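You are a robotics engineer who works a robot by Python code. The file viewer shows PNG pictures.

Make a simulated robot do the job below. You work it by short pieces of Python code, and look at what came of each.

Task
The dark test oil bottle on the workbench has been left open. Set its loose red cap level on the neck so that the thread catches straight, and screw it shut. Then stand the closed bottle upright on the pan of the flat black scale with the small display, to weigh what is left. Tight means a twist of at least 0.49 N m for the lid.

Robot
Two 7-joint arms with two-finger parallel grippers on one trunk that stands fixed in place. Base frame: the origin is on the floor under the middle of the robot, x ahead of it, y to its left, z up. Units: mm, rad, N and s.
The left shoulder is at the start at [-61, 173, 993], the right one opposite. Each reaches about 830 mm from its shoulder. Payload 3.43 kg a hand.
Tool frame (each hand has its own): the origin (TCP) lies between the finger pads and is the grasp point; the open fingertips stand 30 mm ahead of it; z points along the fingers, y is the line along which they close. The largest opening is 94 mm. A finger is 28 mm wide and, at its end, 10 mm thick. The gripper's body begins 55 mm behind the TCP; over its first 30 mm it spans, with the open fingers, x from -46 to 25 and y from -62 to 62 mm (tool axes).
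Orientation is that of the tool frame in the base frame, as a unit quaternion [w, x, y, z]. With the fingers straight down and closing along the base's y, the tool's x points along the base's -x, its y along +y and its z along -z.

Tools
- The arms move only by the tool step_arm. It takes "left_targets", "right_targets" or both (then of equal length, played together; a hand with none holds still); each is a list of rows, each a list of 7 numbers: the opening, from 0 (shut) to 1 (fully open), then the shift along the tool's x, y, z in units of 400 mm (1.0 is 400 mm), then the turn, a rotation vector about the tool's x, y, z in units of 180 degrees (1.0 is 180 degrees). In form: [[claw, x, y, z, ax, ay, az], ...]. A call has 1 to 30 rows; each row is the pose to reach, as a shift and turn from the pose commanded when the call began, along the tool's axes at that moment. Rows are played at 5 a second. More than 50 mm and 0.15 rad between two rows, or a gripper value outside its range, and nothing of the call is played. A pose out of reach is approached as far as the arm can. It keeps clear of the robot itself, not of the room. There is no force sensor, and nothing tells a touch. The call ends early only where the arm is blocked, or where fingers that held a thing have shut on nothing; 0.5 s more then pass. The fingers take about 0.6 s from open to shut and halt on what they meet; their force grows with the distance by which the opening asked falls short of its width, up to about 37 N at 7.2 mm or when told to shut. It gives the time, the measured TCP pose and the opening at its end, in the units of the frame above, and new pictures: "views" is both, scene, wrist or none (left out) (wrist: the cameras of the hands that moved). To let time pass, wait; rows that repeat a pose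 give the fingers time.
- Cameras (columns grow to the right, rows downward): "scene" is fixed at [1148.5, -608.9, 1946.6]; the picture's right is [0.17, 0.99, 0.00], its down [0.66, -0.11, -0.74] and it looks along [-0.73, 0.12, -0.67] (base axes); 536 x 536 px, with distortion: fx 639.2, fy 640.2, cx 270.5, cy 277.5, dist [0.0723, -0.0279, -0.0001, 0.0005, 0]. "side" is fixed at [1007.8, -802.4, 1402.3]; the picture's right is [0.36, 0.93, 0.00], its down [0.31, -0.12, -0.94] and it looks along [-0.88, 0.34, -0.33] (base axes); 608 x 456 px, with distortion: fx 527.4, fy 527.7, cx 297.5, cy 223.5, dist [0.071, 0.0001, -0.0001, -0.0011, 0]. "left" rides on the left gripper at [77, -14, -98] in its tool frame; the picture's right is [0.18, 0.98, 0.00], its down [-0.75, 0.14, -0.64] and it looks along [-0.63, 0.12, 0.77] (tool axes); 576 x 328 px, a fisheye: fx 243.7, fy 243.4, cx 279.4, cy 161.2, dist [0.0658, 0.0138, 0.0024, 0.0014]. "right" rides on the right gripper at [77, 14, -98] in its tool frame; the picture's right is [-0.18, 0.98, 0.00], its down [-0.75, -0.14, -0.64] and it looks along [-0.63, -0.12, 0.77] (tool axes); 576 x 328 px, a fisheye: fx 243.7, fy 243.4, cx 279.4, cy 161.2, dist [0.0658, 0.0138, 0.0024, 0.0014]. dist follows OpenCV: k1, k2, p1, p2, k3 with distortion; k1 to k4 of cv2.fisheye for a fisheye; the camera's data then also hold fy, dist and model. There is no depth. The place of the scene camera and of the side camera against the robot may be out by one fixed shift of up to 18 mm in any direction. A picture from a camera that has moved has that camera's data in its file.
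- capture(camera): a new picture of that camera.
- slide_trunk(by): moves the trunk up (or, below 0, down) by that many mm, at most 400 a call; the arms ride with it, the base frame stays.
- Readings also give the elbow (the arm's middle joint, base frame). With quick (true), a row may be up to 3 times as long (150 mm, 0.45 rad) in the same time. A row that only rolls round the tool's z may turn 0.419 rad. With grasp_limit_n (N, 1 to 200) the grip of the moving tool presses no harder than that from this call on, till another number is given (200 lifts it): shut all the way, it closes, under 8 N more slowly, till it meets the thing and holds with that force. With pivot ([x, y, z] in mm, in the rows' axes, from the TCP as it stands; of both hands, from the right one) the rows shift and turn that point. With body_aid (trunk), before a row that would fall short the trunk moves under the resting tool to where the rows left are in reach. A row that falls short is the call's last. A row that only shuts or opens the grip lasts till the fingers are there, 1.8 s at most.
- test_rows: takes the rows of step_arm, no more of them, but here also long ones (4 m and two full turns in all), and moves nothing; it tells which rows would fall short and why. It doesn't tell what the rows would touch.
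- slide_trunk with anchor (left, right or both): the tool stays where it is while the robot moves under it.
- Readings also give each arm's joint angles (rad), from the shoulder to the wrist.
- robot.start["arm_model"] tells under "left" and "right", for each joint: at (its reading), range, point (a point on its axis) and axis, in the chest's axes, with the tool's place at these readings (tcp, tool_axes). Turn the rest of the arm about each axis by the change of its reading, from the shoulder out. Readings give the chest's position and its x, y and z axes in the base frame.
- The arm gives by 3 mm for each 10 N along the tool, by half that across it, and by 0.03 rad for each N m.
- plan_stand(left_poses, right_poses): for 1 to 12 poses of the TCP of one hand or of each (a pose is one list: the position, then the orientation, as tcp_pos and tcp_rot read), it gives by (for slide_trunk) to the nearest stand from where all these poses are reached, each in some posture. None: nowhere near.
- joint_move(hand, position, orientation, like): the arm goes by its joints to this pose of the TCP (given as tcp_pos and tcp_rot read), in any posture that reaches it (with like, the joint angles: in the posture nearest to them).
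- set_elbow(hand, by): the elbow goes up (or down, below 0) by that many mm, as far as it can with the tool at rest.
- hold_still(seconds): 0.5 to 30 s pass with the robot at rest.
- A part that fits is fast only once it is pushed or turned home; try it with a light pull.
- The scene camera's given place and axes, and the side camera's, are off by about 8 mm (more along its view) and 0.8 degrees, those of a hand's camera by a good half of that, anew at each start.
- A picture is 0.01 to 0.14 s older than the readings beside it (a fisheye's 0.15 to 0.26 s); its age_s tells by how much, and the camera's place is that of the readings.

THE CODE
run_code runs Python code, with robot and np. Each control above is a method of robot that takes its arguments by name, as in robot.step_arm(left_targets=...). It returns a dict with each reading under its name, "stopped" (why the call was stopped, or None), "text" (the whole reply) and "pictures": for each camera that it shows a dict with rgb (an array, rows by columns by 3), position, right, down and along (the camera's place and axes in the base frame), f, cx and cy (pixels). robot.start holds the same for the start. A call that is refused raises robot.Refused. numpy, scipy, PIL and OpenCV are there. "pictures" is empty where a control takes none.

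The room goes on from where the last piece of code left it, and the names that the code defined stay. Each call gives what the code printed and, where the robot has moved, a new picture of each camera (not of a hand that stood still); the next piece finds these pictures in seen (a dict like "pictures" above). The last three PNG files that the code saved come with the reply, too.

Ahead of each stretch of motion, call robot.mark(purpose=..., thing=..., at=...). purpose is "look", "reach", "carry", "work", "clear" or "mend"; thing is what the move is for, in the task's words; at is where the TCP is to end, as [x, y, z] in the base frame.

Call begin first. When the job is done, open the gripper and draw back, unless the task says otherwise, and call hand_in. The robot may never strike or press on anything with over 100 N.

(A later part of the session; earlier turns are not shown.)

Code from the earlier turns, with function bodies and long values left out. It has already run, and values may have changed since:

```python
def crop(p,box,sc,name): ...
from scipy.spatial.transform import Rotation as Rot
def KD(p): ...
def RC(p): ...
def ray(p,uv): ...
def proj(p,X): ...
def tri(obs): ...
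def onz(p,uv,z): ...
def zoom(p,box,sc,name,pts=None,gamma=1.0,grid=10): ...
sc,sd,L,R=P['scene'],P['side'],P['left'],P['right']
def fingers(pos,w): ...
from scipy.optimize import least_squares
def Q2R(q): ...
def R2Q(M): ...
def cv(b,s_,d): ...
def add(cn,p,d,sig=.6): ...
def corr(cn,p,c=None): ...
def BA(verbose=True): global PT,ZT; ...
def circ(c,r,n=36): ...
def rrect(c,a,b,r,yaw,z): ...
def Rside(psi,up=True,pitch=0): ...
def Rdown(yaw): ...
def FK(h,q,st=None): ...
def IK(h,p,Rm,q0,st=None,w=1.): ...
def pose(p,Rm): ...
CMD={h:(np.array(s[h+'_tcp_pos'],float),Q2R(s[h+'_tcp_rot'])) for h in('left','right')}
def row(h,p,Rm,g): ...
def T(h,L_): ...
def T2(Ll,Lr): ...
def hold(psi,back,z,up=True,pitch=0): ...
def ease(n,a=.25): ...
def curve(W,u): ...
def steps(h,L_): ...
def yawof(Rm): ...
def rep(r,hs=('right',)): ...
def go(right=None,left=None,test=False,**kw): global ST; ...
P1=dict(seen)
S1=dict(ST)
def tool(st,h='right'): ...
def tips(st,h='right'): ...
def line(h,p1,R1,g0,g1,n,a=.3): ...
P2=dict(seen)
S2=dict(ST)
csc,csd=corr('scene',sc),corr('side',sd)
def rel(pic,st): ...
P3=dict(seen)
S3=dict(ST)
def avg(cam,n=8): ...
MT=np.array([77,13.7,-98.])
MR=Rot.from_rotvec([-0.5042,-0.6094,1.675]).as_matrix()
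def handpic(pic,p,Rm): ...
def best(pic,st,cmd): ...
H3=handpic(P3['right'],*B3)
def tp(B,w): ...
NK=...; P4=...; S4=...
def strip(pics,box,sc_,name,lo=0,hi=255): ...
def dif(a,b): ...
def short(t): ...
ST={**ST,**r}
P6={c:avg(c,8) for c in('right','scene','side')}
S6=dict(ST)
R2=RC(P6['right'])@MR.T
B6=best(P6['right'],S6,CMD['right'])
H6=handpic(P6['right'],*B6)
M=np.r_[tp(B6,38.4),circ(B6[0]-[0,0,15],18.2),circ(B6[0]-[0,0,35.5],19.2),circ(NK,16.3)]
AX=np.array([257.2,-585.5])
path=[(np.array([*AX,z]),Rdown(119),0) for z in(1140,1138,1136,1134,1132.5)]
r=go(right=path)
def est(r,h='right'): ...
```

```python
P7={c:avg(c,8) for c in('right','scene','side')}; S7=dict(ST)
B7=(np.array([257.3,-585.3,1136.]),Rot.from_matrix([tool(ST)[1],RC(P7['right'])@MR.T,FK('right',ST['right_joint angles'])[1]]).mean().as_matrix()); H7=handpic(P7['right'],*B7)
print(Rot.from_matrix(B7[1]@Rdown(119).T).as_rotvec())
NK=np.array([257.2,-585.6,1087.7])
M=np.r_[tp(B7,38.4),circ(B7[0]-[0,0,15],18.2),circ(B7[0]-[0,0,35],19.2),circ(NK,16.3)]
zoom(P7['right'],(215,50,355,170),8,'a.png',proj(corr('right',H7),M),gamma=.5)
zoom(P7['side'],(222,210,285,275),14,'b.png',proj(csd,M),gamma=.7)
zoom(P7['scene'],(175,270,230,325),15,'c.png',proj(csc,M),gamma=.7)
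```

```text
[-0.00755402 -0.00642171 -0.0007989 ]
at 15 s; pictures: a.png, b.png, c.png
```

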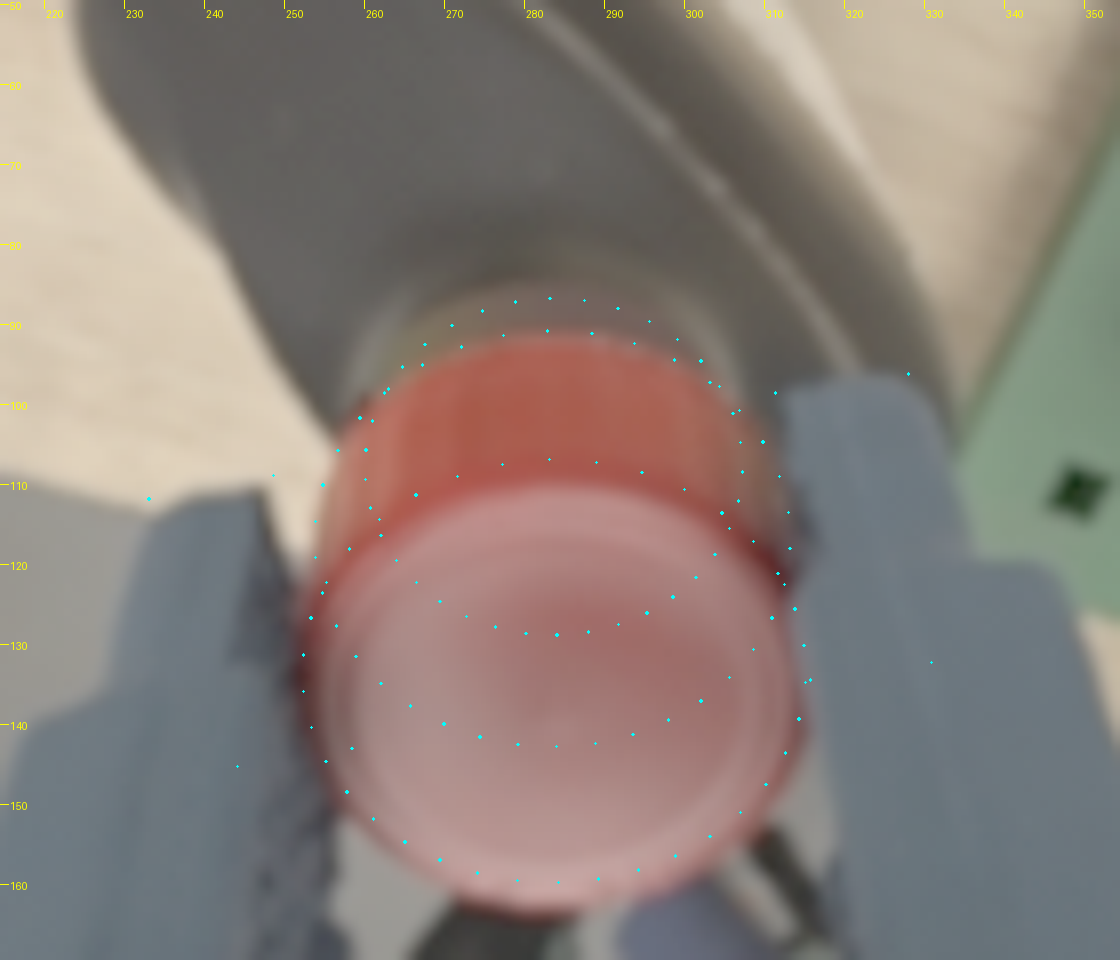

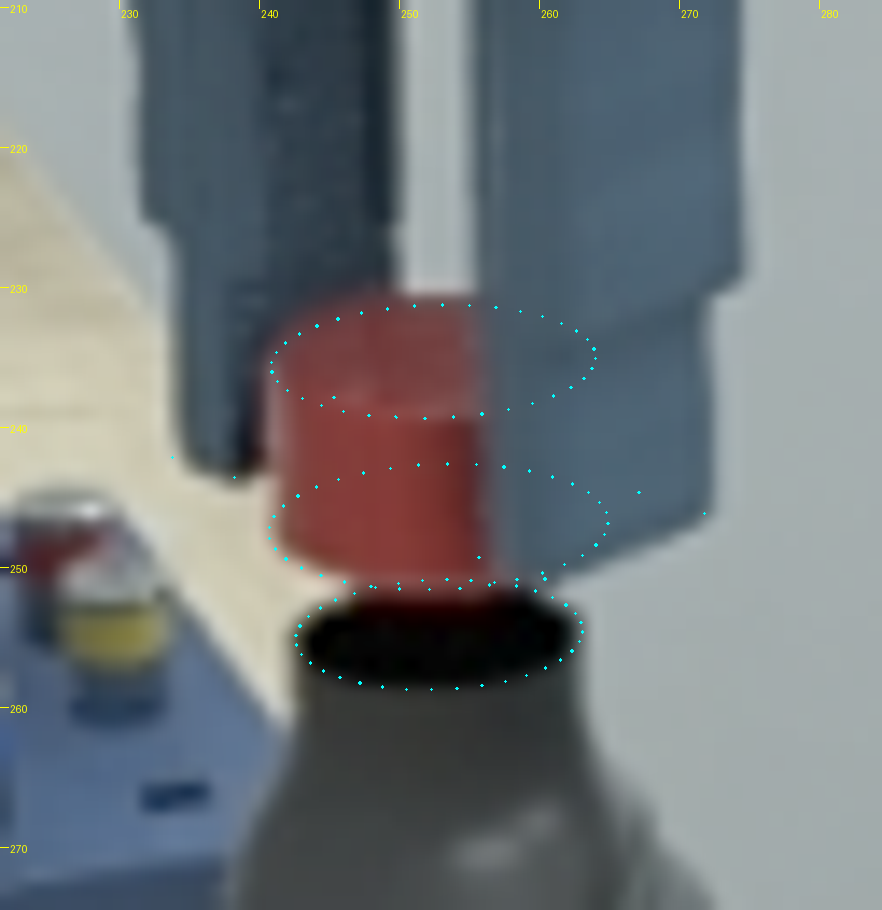

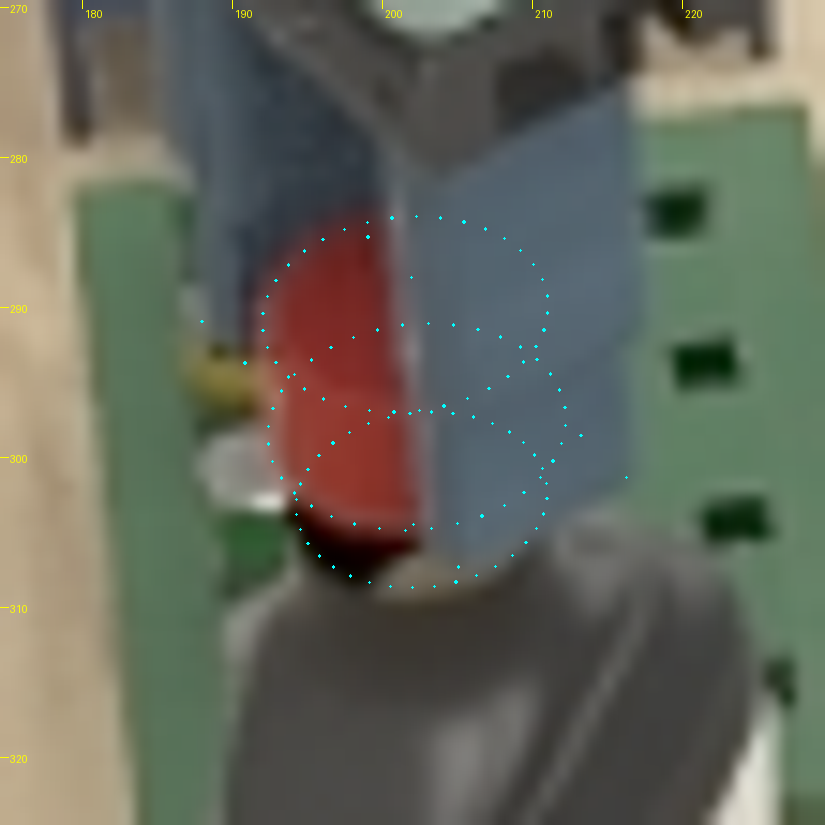

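```python
robot.mark(purpose='work',thing='red cap',at=[257.2,-585.5,1132])
YAW=119
def turn(d,n,z=None,g=0,a=.25):
    global YAW
    p0=CMD['right'][0].copy(); p1=p0.copy()
    if z is not None: p1[2]=z
    path=[(p0+(p1-p0)*u,Rdown(YAW-d*u),g) for u in ease(n,a)]
    r=go(right=path); YAW-=d; est(r); print('yaw',YAW); return r
r=turn(55,6)
P8={c:avg(c,5) for c in('scene','side')}
strip([dif(P8['side'],P7['side']),P8['side']],(215,205,300,400),5,'a.png')
```

```text
right pos [ 258.7 -584.7 1136.5] err [1.5 0.8 4. ] roterr(base) [-0.003  -0.0066  0.0046] w 38.4 q [0.806, 0.36, 0.066, 0.592, -0.183, 1.834, -1.974]
t 16.1 stopped None chest [-85.0, -0.2, 1013.2]
est [[258.4, -585.0, 1135.8], [258.7, -584.7, 1136.5], [257.0, -584.3, 1136.7]] mean err [0.8 0.8 3.8]
yaw 64
at 16 s; pictures: scene, right, side, a.png
```

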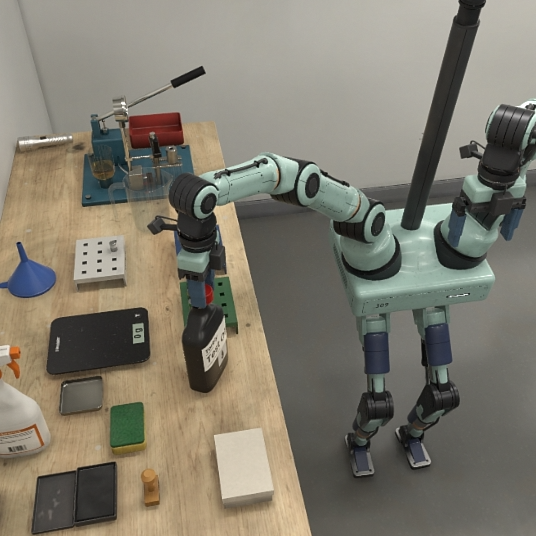

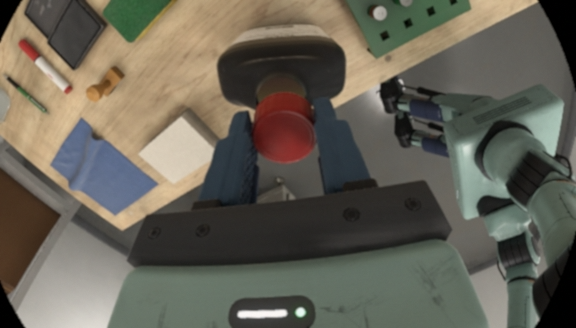

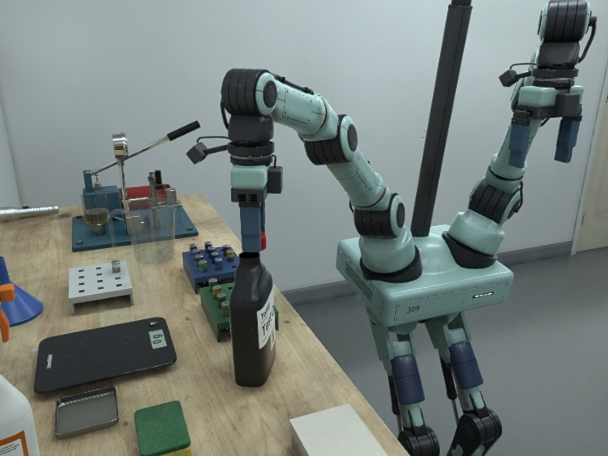

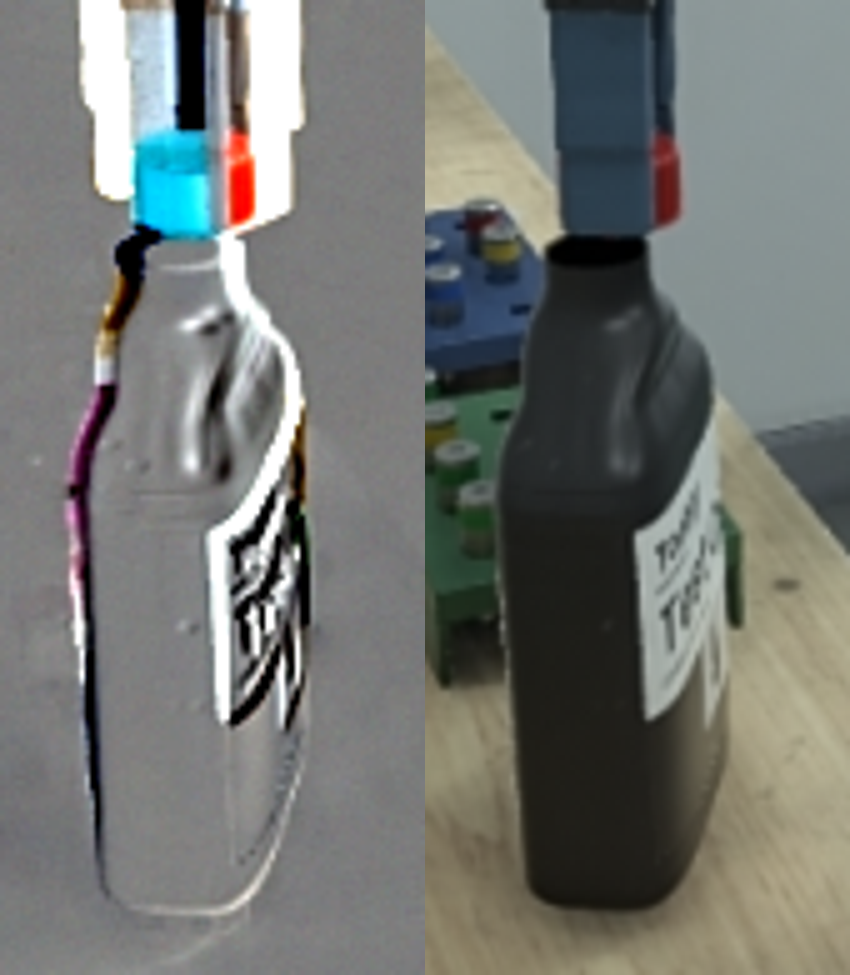

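```python
P8={c:avg(c,8) for c in('right','scene','side')}; S8=dict(ST)
def Rbest(pic,st): return Rot.from_matrix([tool(st)[1],RC(pic)@MR.T,FK('right',st['right_joint angles'],st)[1]]).mean().as_matrix()
B8=(np.array([258.0,-584.7,1136.3]),Rbest(P8['right'],S8)); H8=handpic(P8['right'],*B8)
for Pp,Ss,y in((P1,S1,110),(P2,S2,110),(P3,S3,115),(P4,S4,119),(P6,S6,119),(P7,S7,119),(P8,S8,64)): print(Rot.from_matrix(Rbest(Pp['right'],Ss)@Rdown(y).T).as_rotvec().round(4))
M=np.r_[tp(B8,38.4),circ(B8[0]-[0,0,14],18.2),circ(B8[0]-[0,0,35],19.2),circ(NK,16.3)]
zoom(P8['right'],(205,15,360,170),7,'a.png',proj(corr('right',H8),M),gamma=.5)
zoom(P8['side'],(222,210,285,275),14,'b.png',proj(csd,M),gamma=.7)
zoom(P8['scene'],(175,270,230,325),15,'c.png',proj(csc,M),gamma=.7)
```

```text
[-0.0019  0.0042  0.0013]
[-0.0023 -0.0026  0.0028]
[ 0.0011 -0.0025 -0.005 ]
[-0.0048 -0.0071 -0.0026]
[ 0.0006  0.0035 -0.0002]
[-0.0076 -0.0064 -0.0008]
[-0.0038 -0.0066  0.0036]
at 16 s; pictures: a.png, b.png, c.png
```

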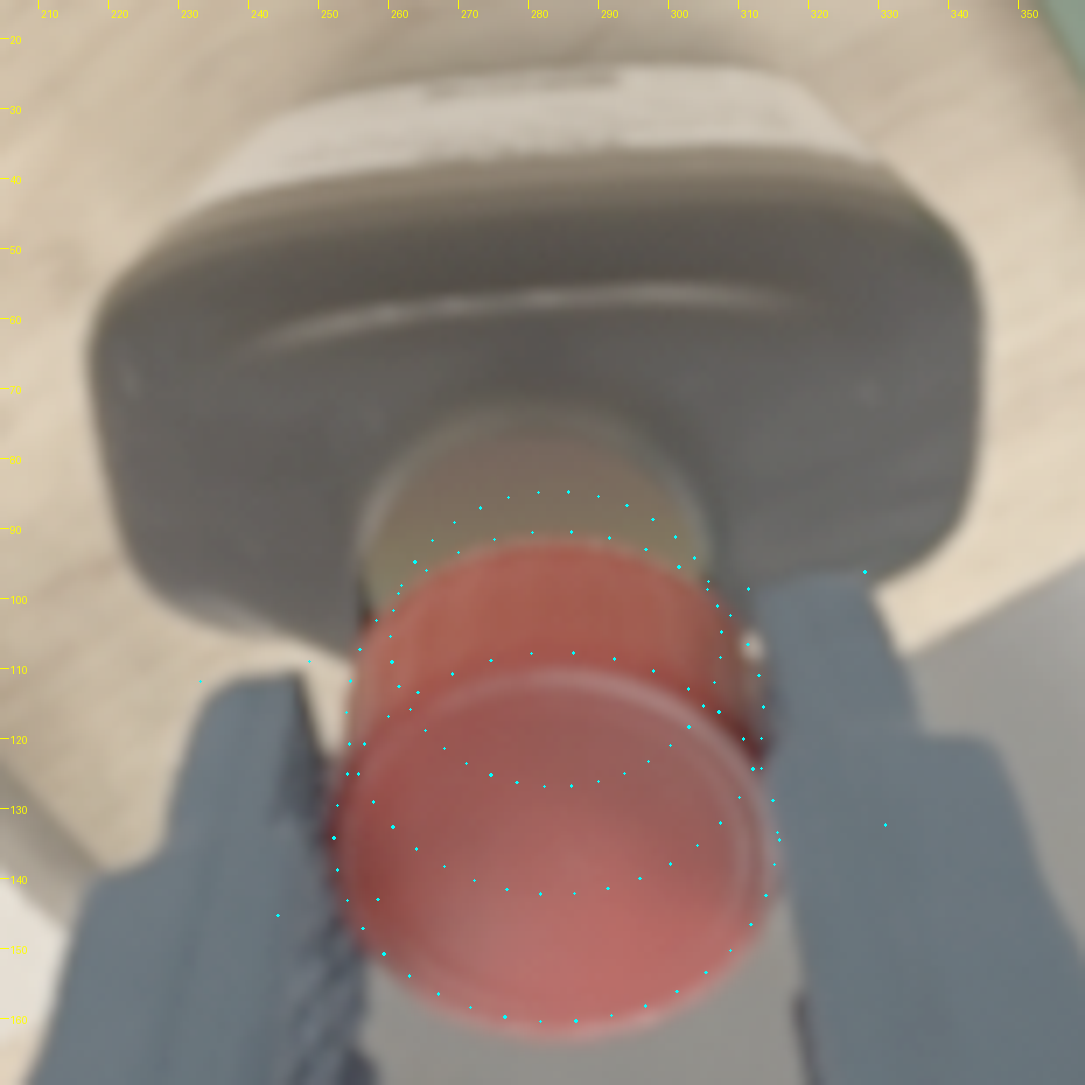

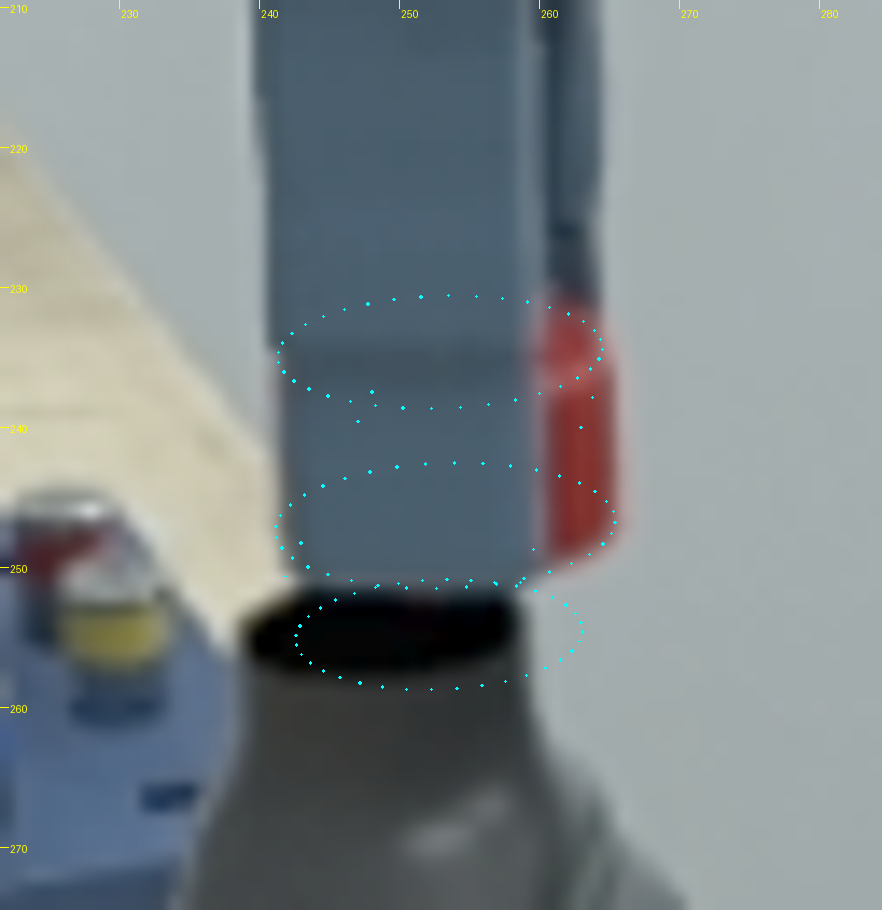

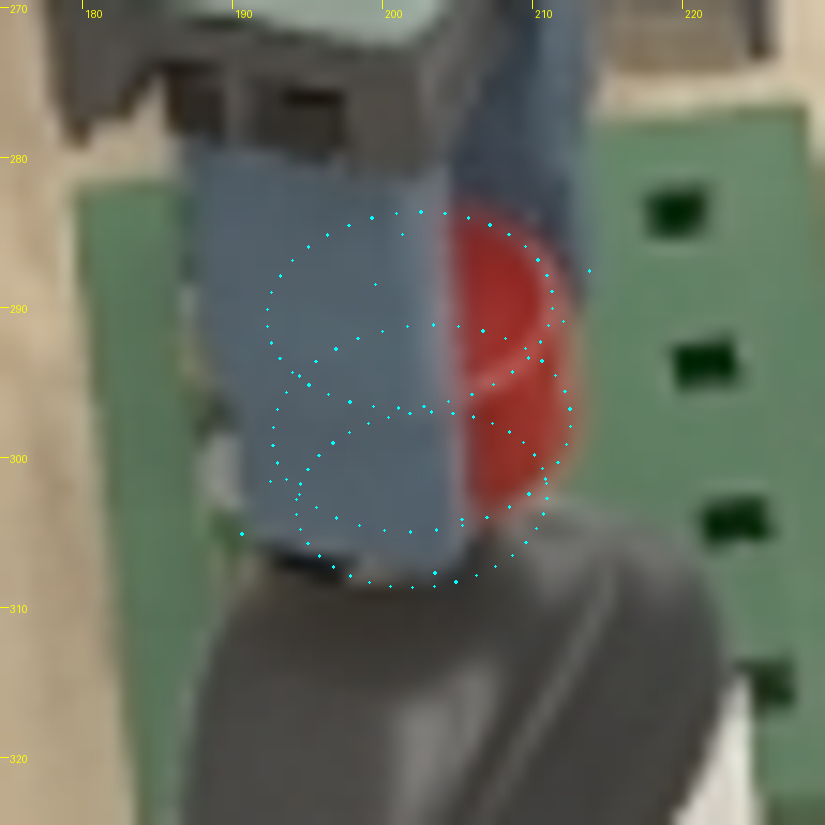

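```python
robot.mark(purpose='mend',thing='red cap',at=[258.6,-586.5,1139.5])
r=go(right=line('right',(258.6,-586.5,1139.5),Rdown(64),0,0,5)); est(r)
P9={c:avg(c,10) for c in('right','scene','side')}; S9=dict(ST)
B9=(CMD['right'][0],Rbest(P9['right'],S9)); H9=handpic(P9['right'],*B9); print(Rot.from_matrix(B9[1]@Rdown(64).T).as_rotvec())
NK=np.array([258.6,-586.2,1088.2])
M=np.r_[tp(B9,38.4),circ(B9[0]-[0,0,14],18.2),circ(B9[0]-[0,0,35],19.2),circ(NK,16.3)]
zoom(P9['right'],(205,15,360,170),7,'a.png',proj(corr('right',H9),M),gamma=.5)
zoom(P9['side'],(222,210,285,275),14,'b.png',proj(csd,M),gamma=.7)
strip([dif(P9['side'],P3['side'])],(215,215,300,400),5,'c.png')
```

```text
right pos [ 258.6 -587.1 1139.4] err [ 0.  -0.6 -0.1] roterr(base) [0.0017 0.0011 0.0002] w 38.4 q [0.799, 0.408, 0.063, 0.49, -0.19, 1.899, -1.979]
t 17.5 stopped None chest [-85.1, -0.6, 1013.2]
est [[259.0, -586.7, 1138.7], [258.6, -587.1, 1139.4], [257.4, -587.3, 1140.0]] mean err [-0.3 -0.5 -0.1]
[ 0.0030069   0.00149943 -0.00117215]
at 18 s; pictures: scene, side, a.png, b.png, c.png
```

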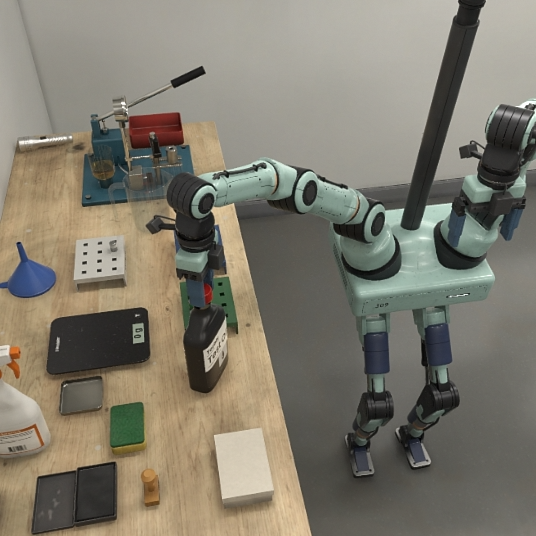

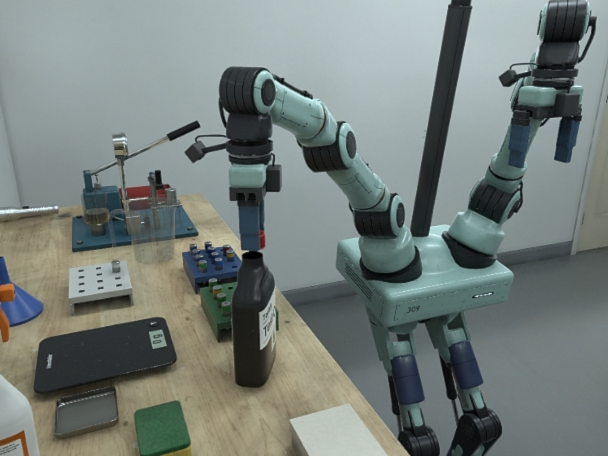

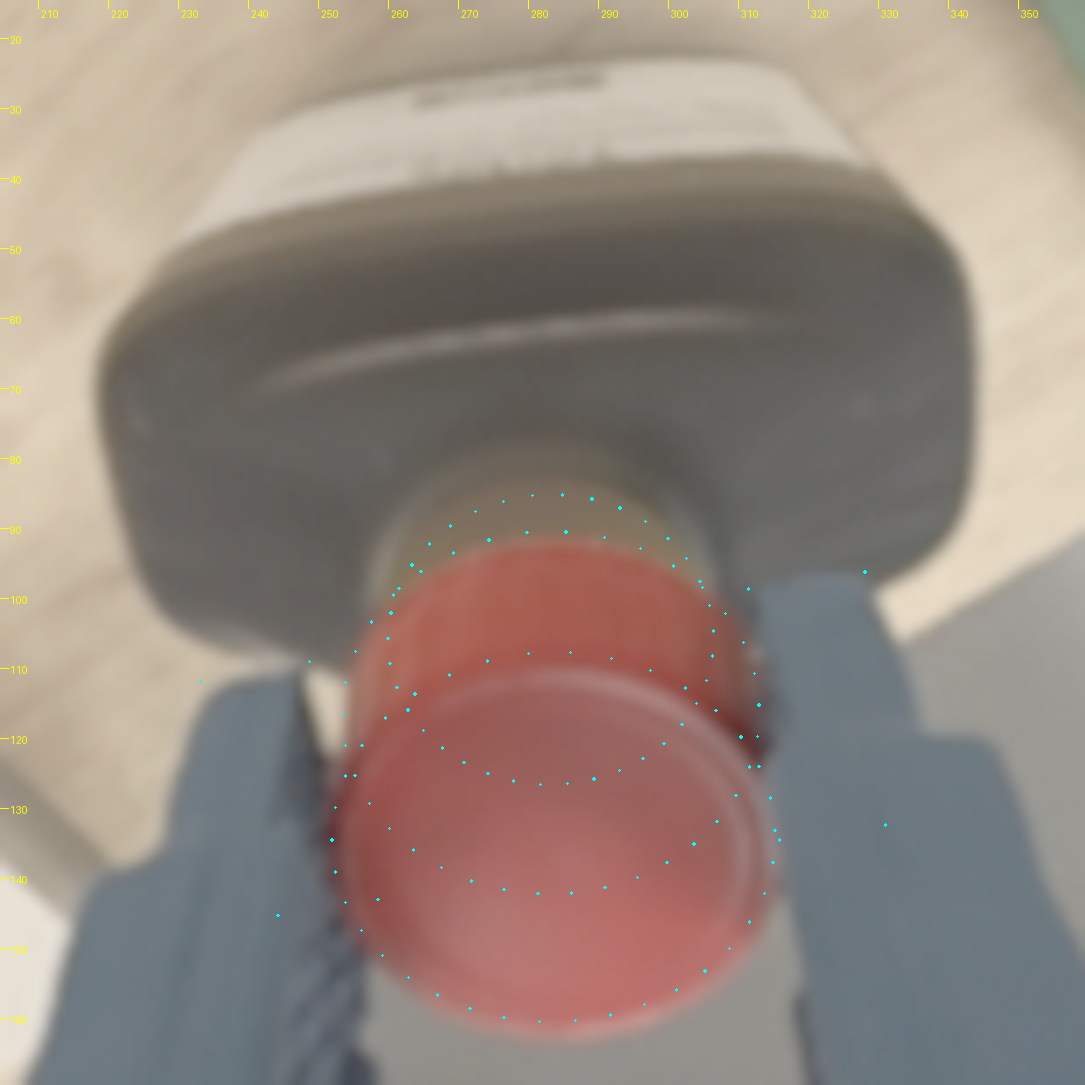

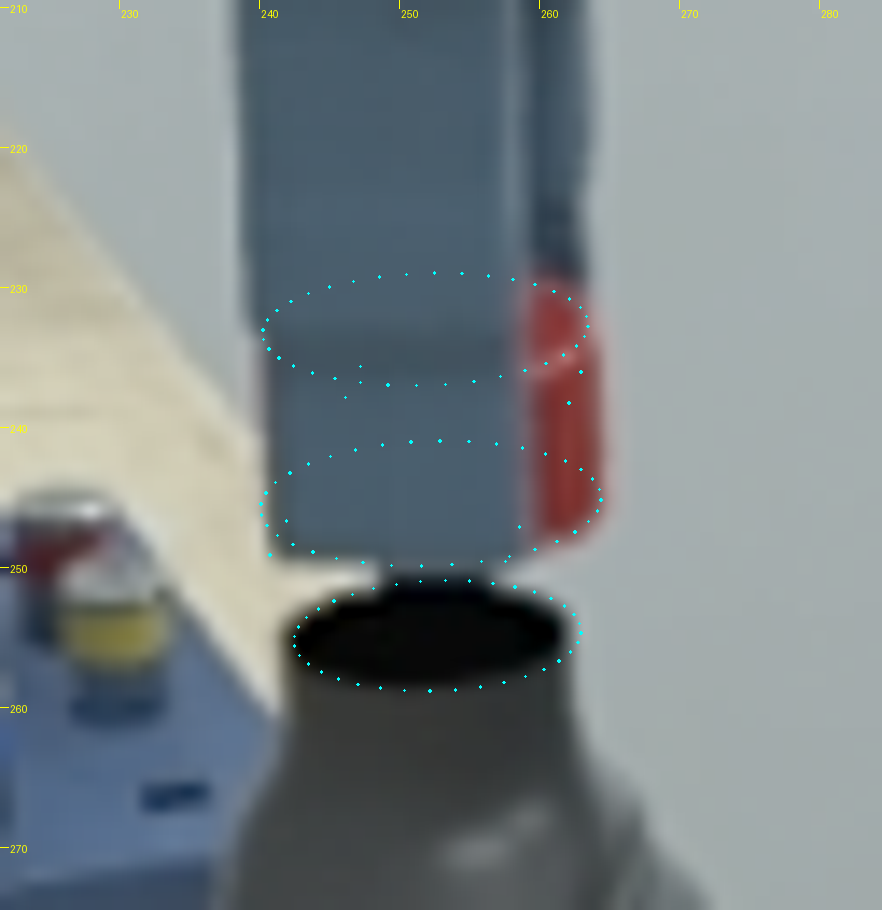

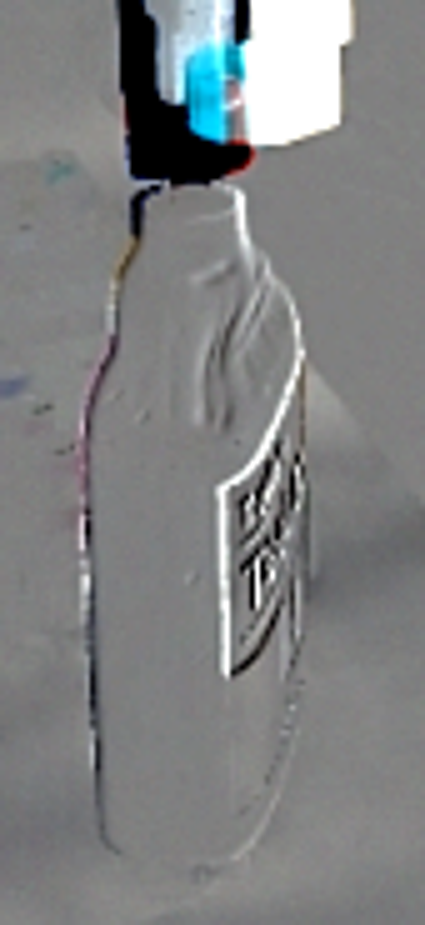

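```python
from scipy.ndimage import map_coordinates, gaussian_filter1d
def lum(p): return p['rgb'].astype(float)@[.299,.587,.114]
def edge(p,rows,c0,c1,sign):
    Y=lum(p); out=[]
    for v in rows:
        x=np.arange(c0,c1,.05); y=map_coordinates(Y,[np.full_like(x,v),x],order=3); g=np.clip(sign*np.gradient(y),0,None); g=np.clip(g-.4*g.max(),0,None); out.append((x*g).sum()/g.sum())
    return np.array(out)
def lat(cp,rows,us,ref):
    # lateral offset (mm) of each ray from the vertical through ref
    o=[]
    for v,u_ in zip(rows,us):
        c,d=ray(cp,(u_,v)); n=np.array([d[1],-d[0]]);n/=np.linalg.norm(n); o.append(n@(c[:2]-np.array(ref[:2])))
    return np.array(o)
rows=range(392,399); a=lat(csd,rows,edge(sd,rows,290,297,-1),PT['cap']);b=lat(csd,rows,edge(sd,rows,314,322,1),PT['cap']); print('cap on table',a.round(1),b.round(1),(b-a).mean())
for nm,Pp in(('P6',P6),('P7',P7),('P9',P9)):
    rows=range(257,261); a=lat(csd,rows,edge(Pp['side'],rows,238,245,-1),NK);b=lat(csd,rows,edge(Pp['side'],rows,260,267,1),NK); print(nm,'neck',a.round(1),b.round(1),(a+b).mean()/2)
    rows=range(237,244); a=lat(csd,rows,edge(Pp['side'],rows,237,243,-1),NK);b=lat(csd,rows,edge(Pp['side'],rows,262,268,1),NK); print(nm,'cap',a.round(1),b.round(1),(a+b).mean()/2)
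    rows=range(244,248); print(nm,'cap left low',lat(csd,rows,edge(Pp['side'],rows,237,244,-1),NK).round(1))
ch=corr('right',H9)
rows=range(62,84,3); a=lat(ch,rows,edge(P9['right'],rows,212,226,-1),NK);b=lat(ch,rows,edge(P9['right'],rows,336,350,1),NK); print('body',a.round(1),b.round(1))
strip([P9['right']],(245,70,322,125),14,'a.png',15,90)
strip([P3['right']],(235,30,312,100),14,'b.png',15,90)
```

```text
cap on table [-18.8 -18.5 -18.6 -18.8 -18.9 -18.9 -18.9] [18.9 19.2 19.3 19.2 19.4 19.4 19.4] 38.01540061400726
P6 neck [-16.6 -16.9 -16.9 -16.9] [16.2 16.4 16.4 16.5] -0.2258576490870121
P6 cap [-19.2 -19.1 -19.5 -19.  -19.8 -20.  -20.1] [21.  23.9 24.  19.9 16.1 16.9 15.8] 0.07074831310495545
P6 cap left low [-20.2 -20.2 -19.4 -17.5]
P7 neck [-16.6 -16.9 -16.9 -16.6] [16.3 16.4 16.4 16.5] -0.18169880081099254
P7 cap [-18.6 -18.9 -19.4 -19.7 -20.1 -21.  -21.9] [17.  16.3 16.1 16.2 16.  17.1 15.8] -1.7900777342352083
P7 cap left low [-19.7 -17.9 -17.9 -18.2]
P9 neck [-17.9 -18.  -17.8 -17.7] [15.2 15.2 15.2 15.3] -1.3195604114434425
P9 cap [-19.  -19.5 -19.  -19.2 -18.9 -18.9 -18.9] [19.2 19.2 19.2 19.2 19.2 19.2 19.1] 0.06979609155585186
P9 cap left low [-18.8 -18.8 -18.9 -18.9]
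body [52.8 52.3 51.5 50.5 49.5 48.2 46.9 45.7] [-51.4 -50.3 -49.2 -48.1 -47.  -46.1 -45.  -43.9]
at 18 s; pictures: a.png, b.png
```

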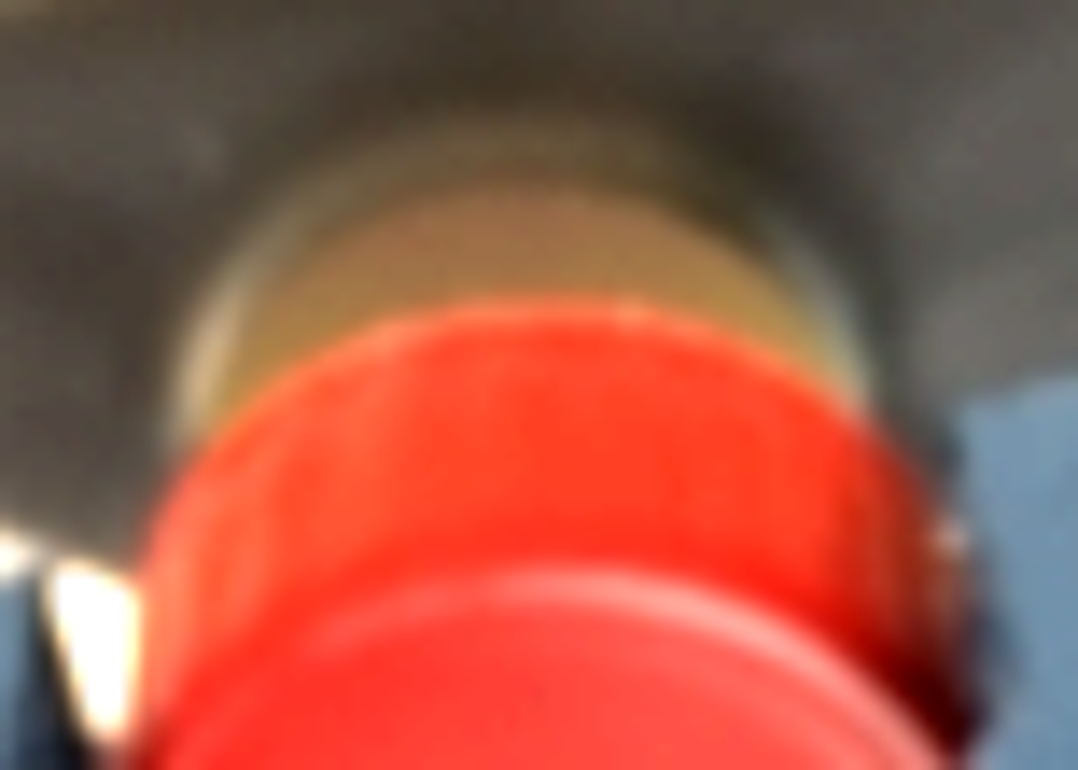

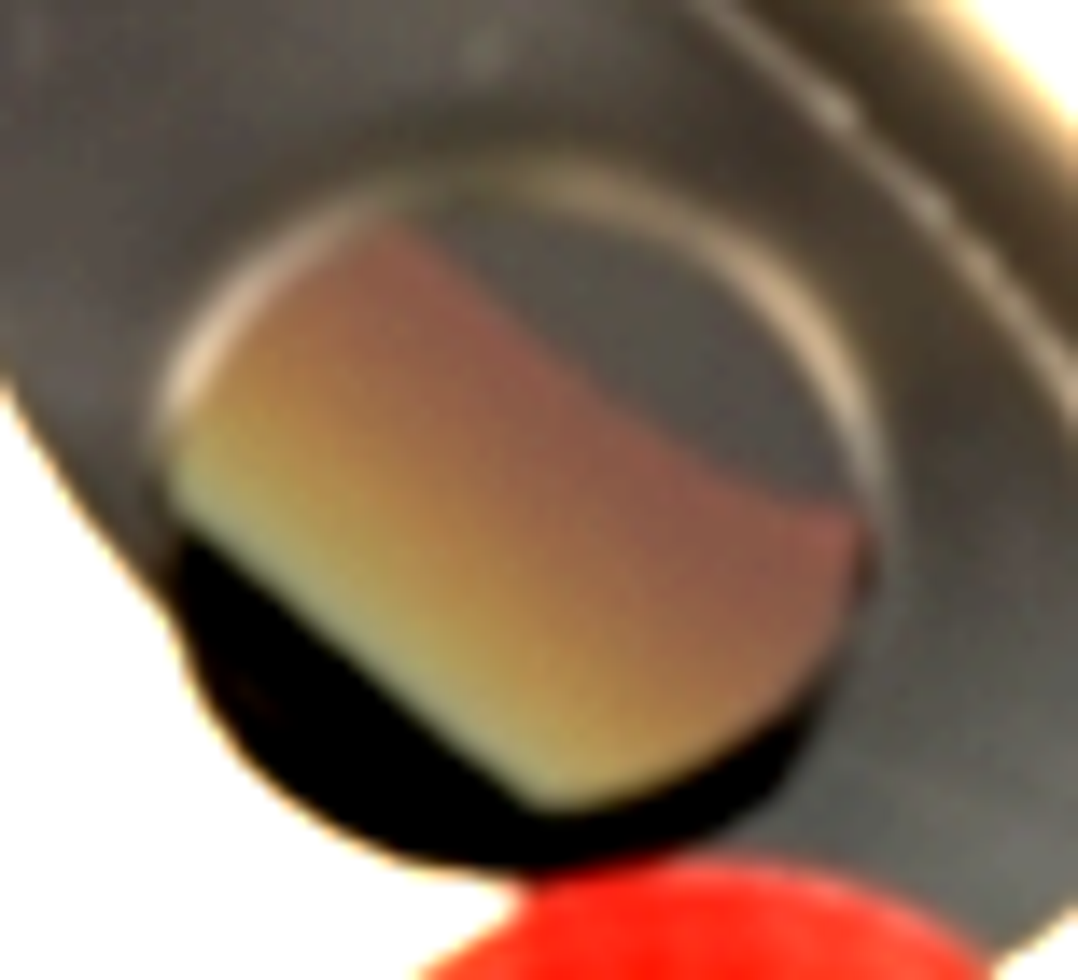

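```python
def fitc(cp,uv,z,r=None):
    X=np.array([(lambda o,d:o+d*(z-o[2])/d[2])(*ray(cp,u_)) for u_ in uv])[:,:2]
    o=least_squares(lambda c:np.linalg.norm(X-c[:2],axis=1)-(r or c[2]),[258,-586,17]); return o.x.round(2),o.fun.std().round(2)
f=lambda L_,b,s_:[(b[0]+x/s_-.5,b[1]+y/s_-.5) for x,y in L_]
rim=f([(213,430),(245,340),(330,252),(430,200),(535,185),(640,205),(740,260),(805,325),(850,400)],(245,70),14)
cb=f([(140,545),(205,445),(300,368),(400,322),(550,297),(700,322),(800,378),(880,440),(930,505)],(245,70),14)
print(fitc(ch,rim,1088.2,16.4),fitc(ch,rim,1088.2)); print(fitc(ch,cb,1104.5,19),fitc(ch,cb,1104.5))
rim3=f([(165,450),(250,300),(380,215),(520,195),(680,235),(800,350),(865,510),(835,690),(720,830),(520,880),(330,845),(215,725),(170,600)],(235,30),14)
print(fitc(corr('right',H3),rim3,1088.2))
```

```text
(array([ 258.13, -587.69,   17.  ]), np.float64(0.15)) (array([ 257.99, -587.9 ,   16.2 ]), np.float64(0.14))
(array([ 258.51, -586.56,   17.  ]), np.float64(0.24)) (array([ 259.13, -585.67,   19.87]), np.float64(0.1))
(array([ 257.34, -585.74,   16.9 ]), np.float64(0.3))
at 18 s; pictures: none, as the robot has not moved
```

```python
AX=np.array([258.3,-588.0])
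robot.mark(purpose='carry',thing='red cap',at=[258.3,-588.0,1130])
path=[(np.array([*AX,z]),Rdown(64),0) for z in(1138.5,1137.3,1136,1134.8,1133.5)]
r=go(right=path); est(r)
def look(name='a.png'):
    Pp={c:avg(c,8) for c in('right','side')}
    rows=range(259,262); a=lat(csd,rows,edge(Pp['side'],rows,237,245,-1),NK);b=lat(csd,rows,edge(Pp['side'],rows,258,267,1),NK); print('neck',a.round(1),b.round(1),((a+b).mean()/2).round(2))
    rows=range(241,248); a=lat(csd,rows,edge(Pp['side'],rows,236,243,-1),NK);b=lat(csd,rows,edge(Pp['side'],rows,261,268,1),NK); print('cap',a.round(1),b.round(1),((a+b).mean()/2).round(2))
    print('tilt',Rot.from_matrix(Rbest(Pp['right'],ST)@CMD['right'][1].T).as_rotvec().round(4))
    strip([Pp['right']],(245,70,322,125),14,'a.png',15,90)
    zoom(Pp['side'],(222,215,285,280),12,'b.png',gamma=.7)
    return Pp
P10=look()
```

```text
right pos [ 259.3 -588.1 1132.7] err [ 1.  -0.1 -0.8] roterr(base) [0.0017 0.0011 0.0002] w 38.4 q [0.806, 0.389, 0.065, 0.546, -0.185, 1.861, -1.976]
t 19.0 stopped None chest [-85.0, -0.6, 1013.2]
est [[259.3, -587.6, 1133.2], [259.3, -588.1, 1132.7], [256.9, -588.2, 1133.6]] mean err [ 0.2  0.  -0.3]
neck [-17.  -17.  -16.6] [16.3 16.3 16.5] -0.24
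cap [-20.1 -20.2 -20.3 -20.3 -20.4 -20.4 -20.4] [18.1 18.1 18.1 18.2 18.4 18.4 18.1] -1.05
tilt [ 0.0026  0.0015 -0.0002]
at 19 s; pictures: scene, right, side, a.png, b.png
```

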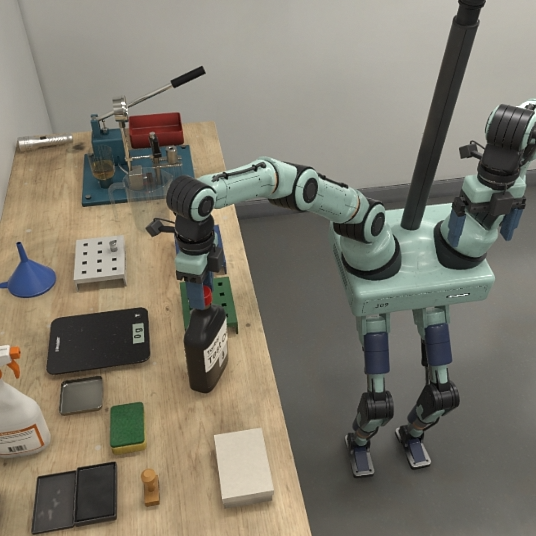

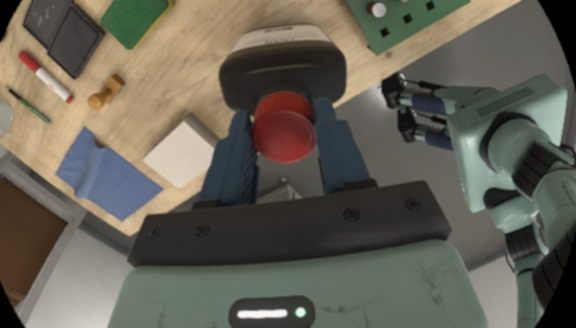

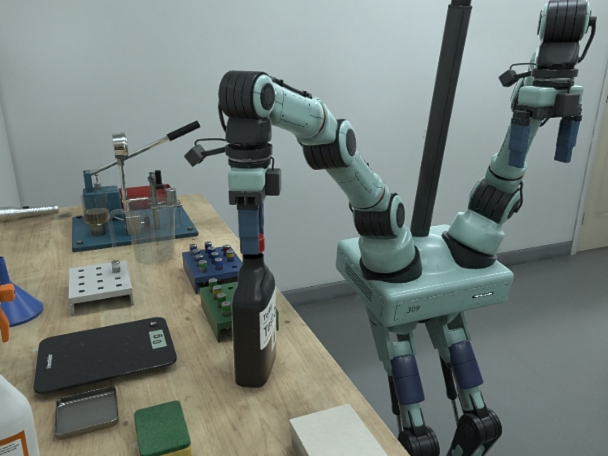

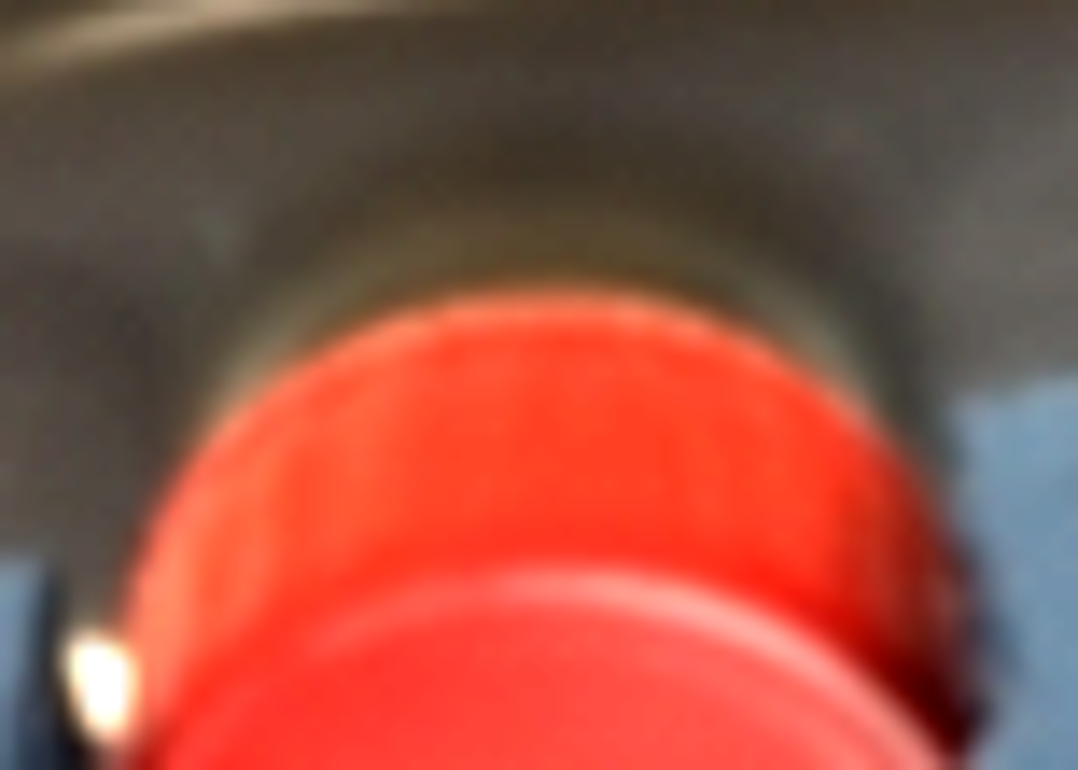

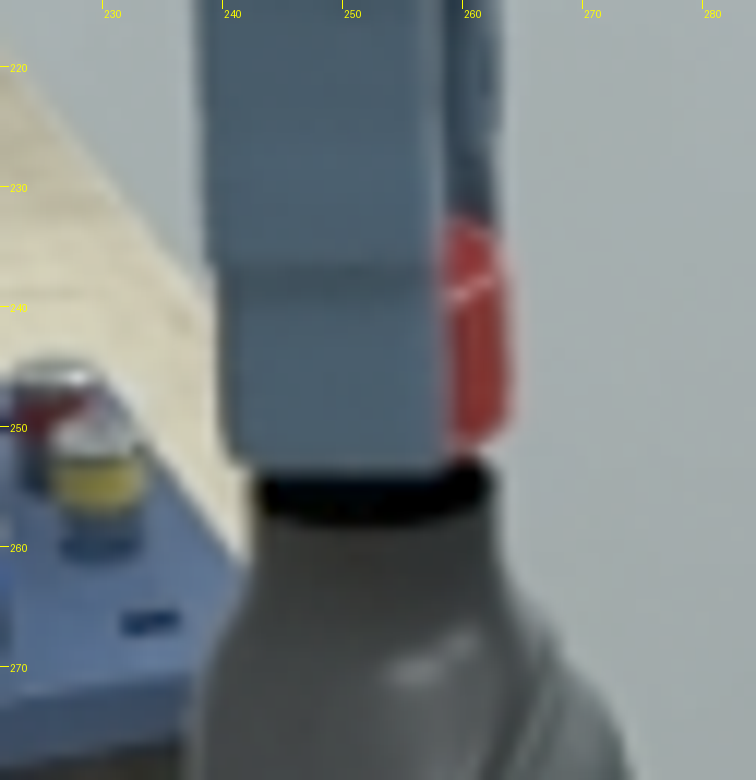

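```python
AX=np.array([258.2,-587.4])
robot.mark(purpose='carry',thing='red cap',at=[258.2,-587.4,1125])
r=go(right=line('right',(*AX,1124.5),Rdown(64),0,0,6)); est(r)
P11=look()
```

```text
right pos [ 259.  -587.9 1126.2] err [ 0.8 -0.5  1.7] roterr(base) [0.0017 0.0011 0.0002] w 38.4 q [0.815, 0.356, 0.065, 0.639, -0.178, 1.801, -1.97]
t 20.3 stopped None chest [-85.0, -0.5, 1013.2]
est [[258.4, -587.5, 1124.2], [259.0, -587.9, 1126.2], [257.4, -587.1, 1125.8]] mean err [ 0.1 -0.1  0.9]
neck [-17.1 -16.9 -16.6] [16.2 16.3 16.5] -0.26
cap [-20.8 -20.2 -20.  -20.1 -20.1 -20.1 -20.2] [17.  17.6 18.7 18.6 18.5 18.5 18.5] -1.01
tilt [ 0.0023  0.0006 -0.0006]
at 20 s; pictures: scene, right, side, a.png, b.png
```

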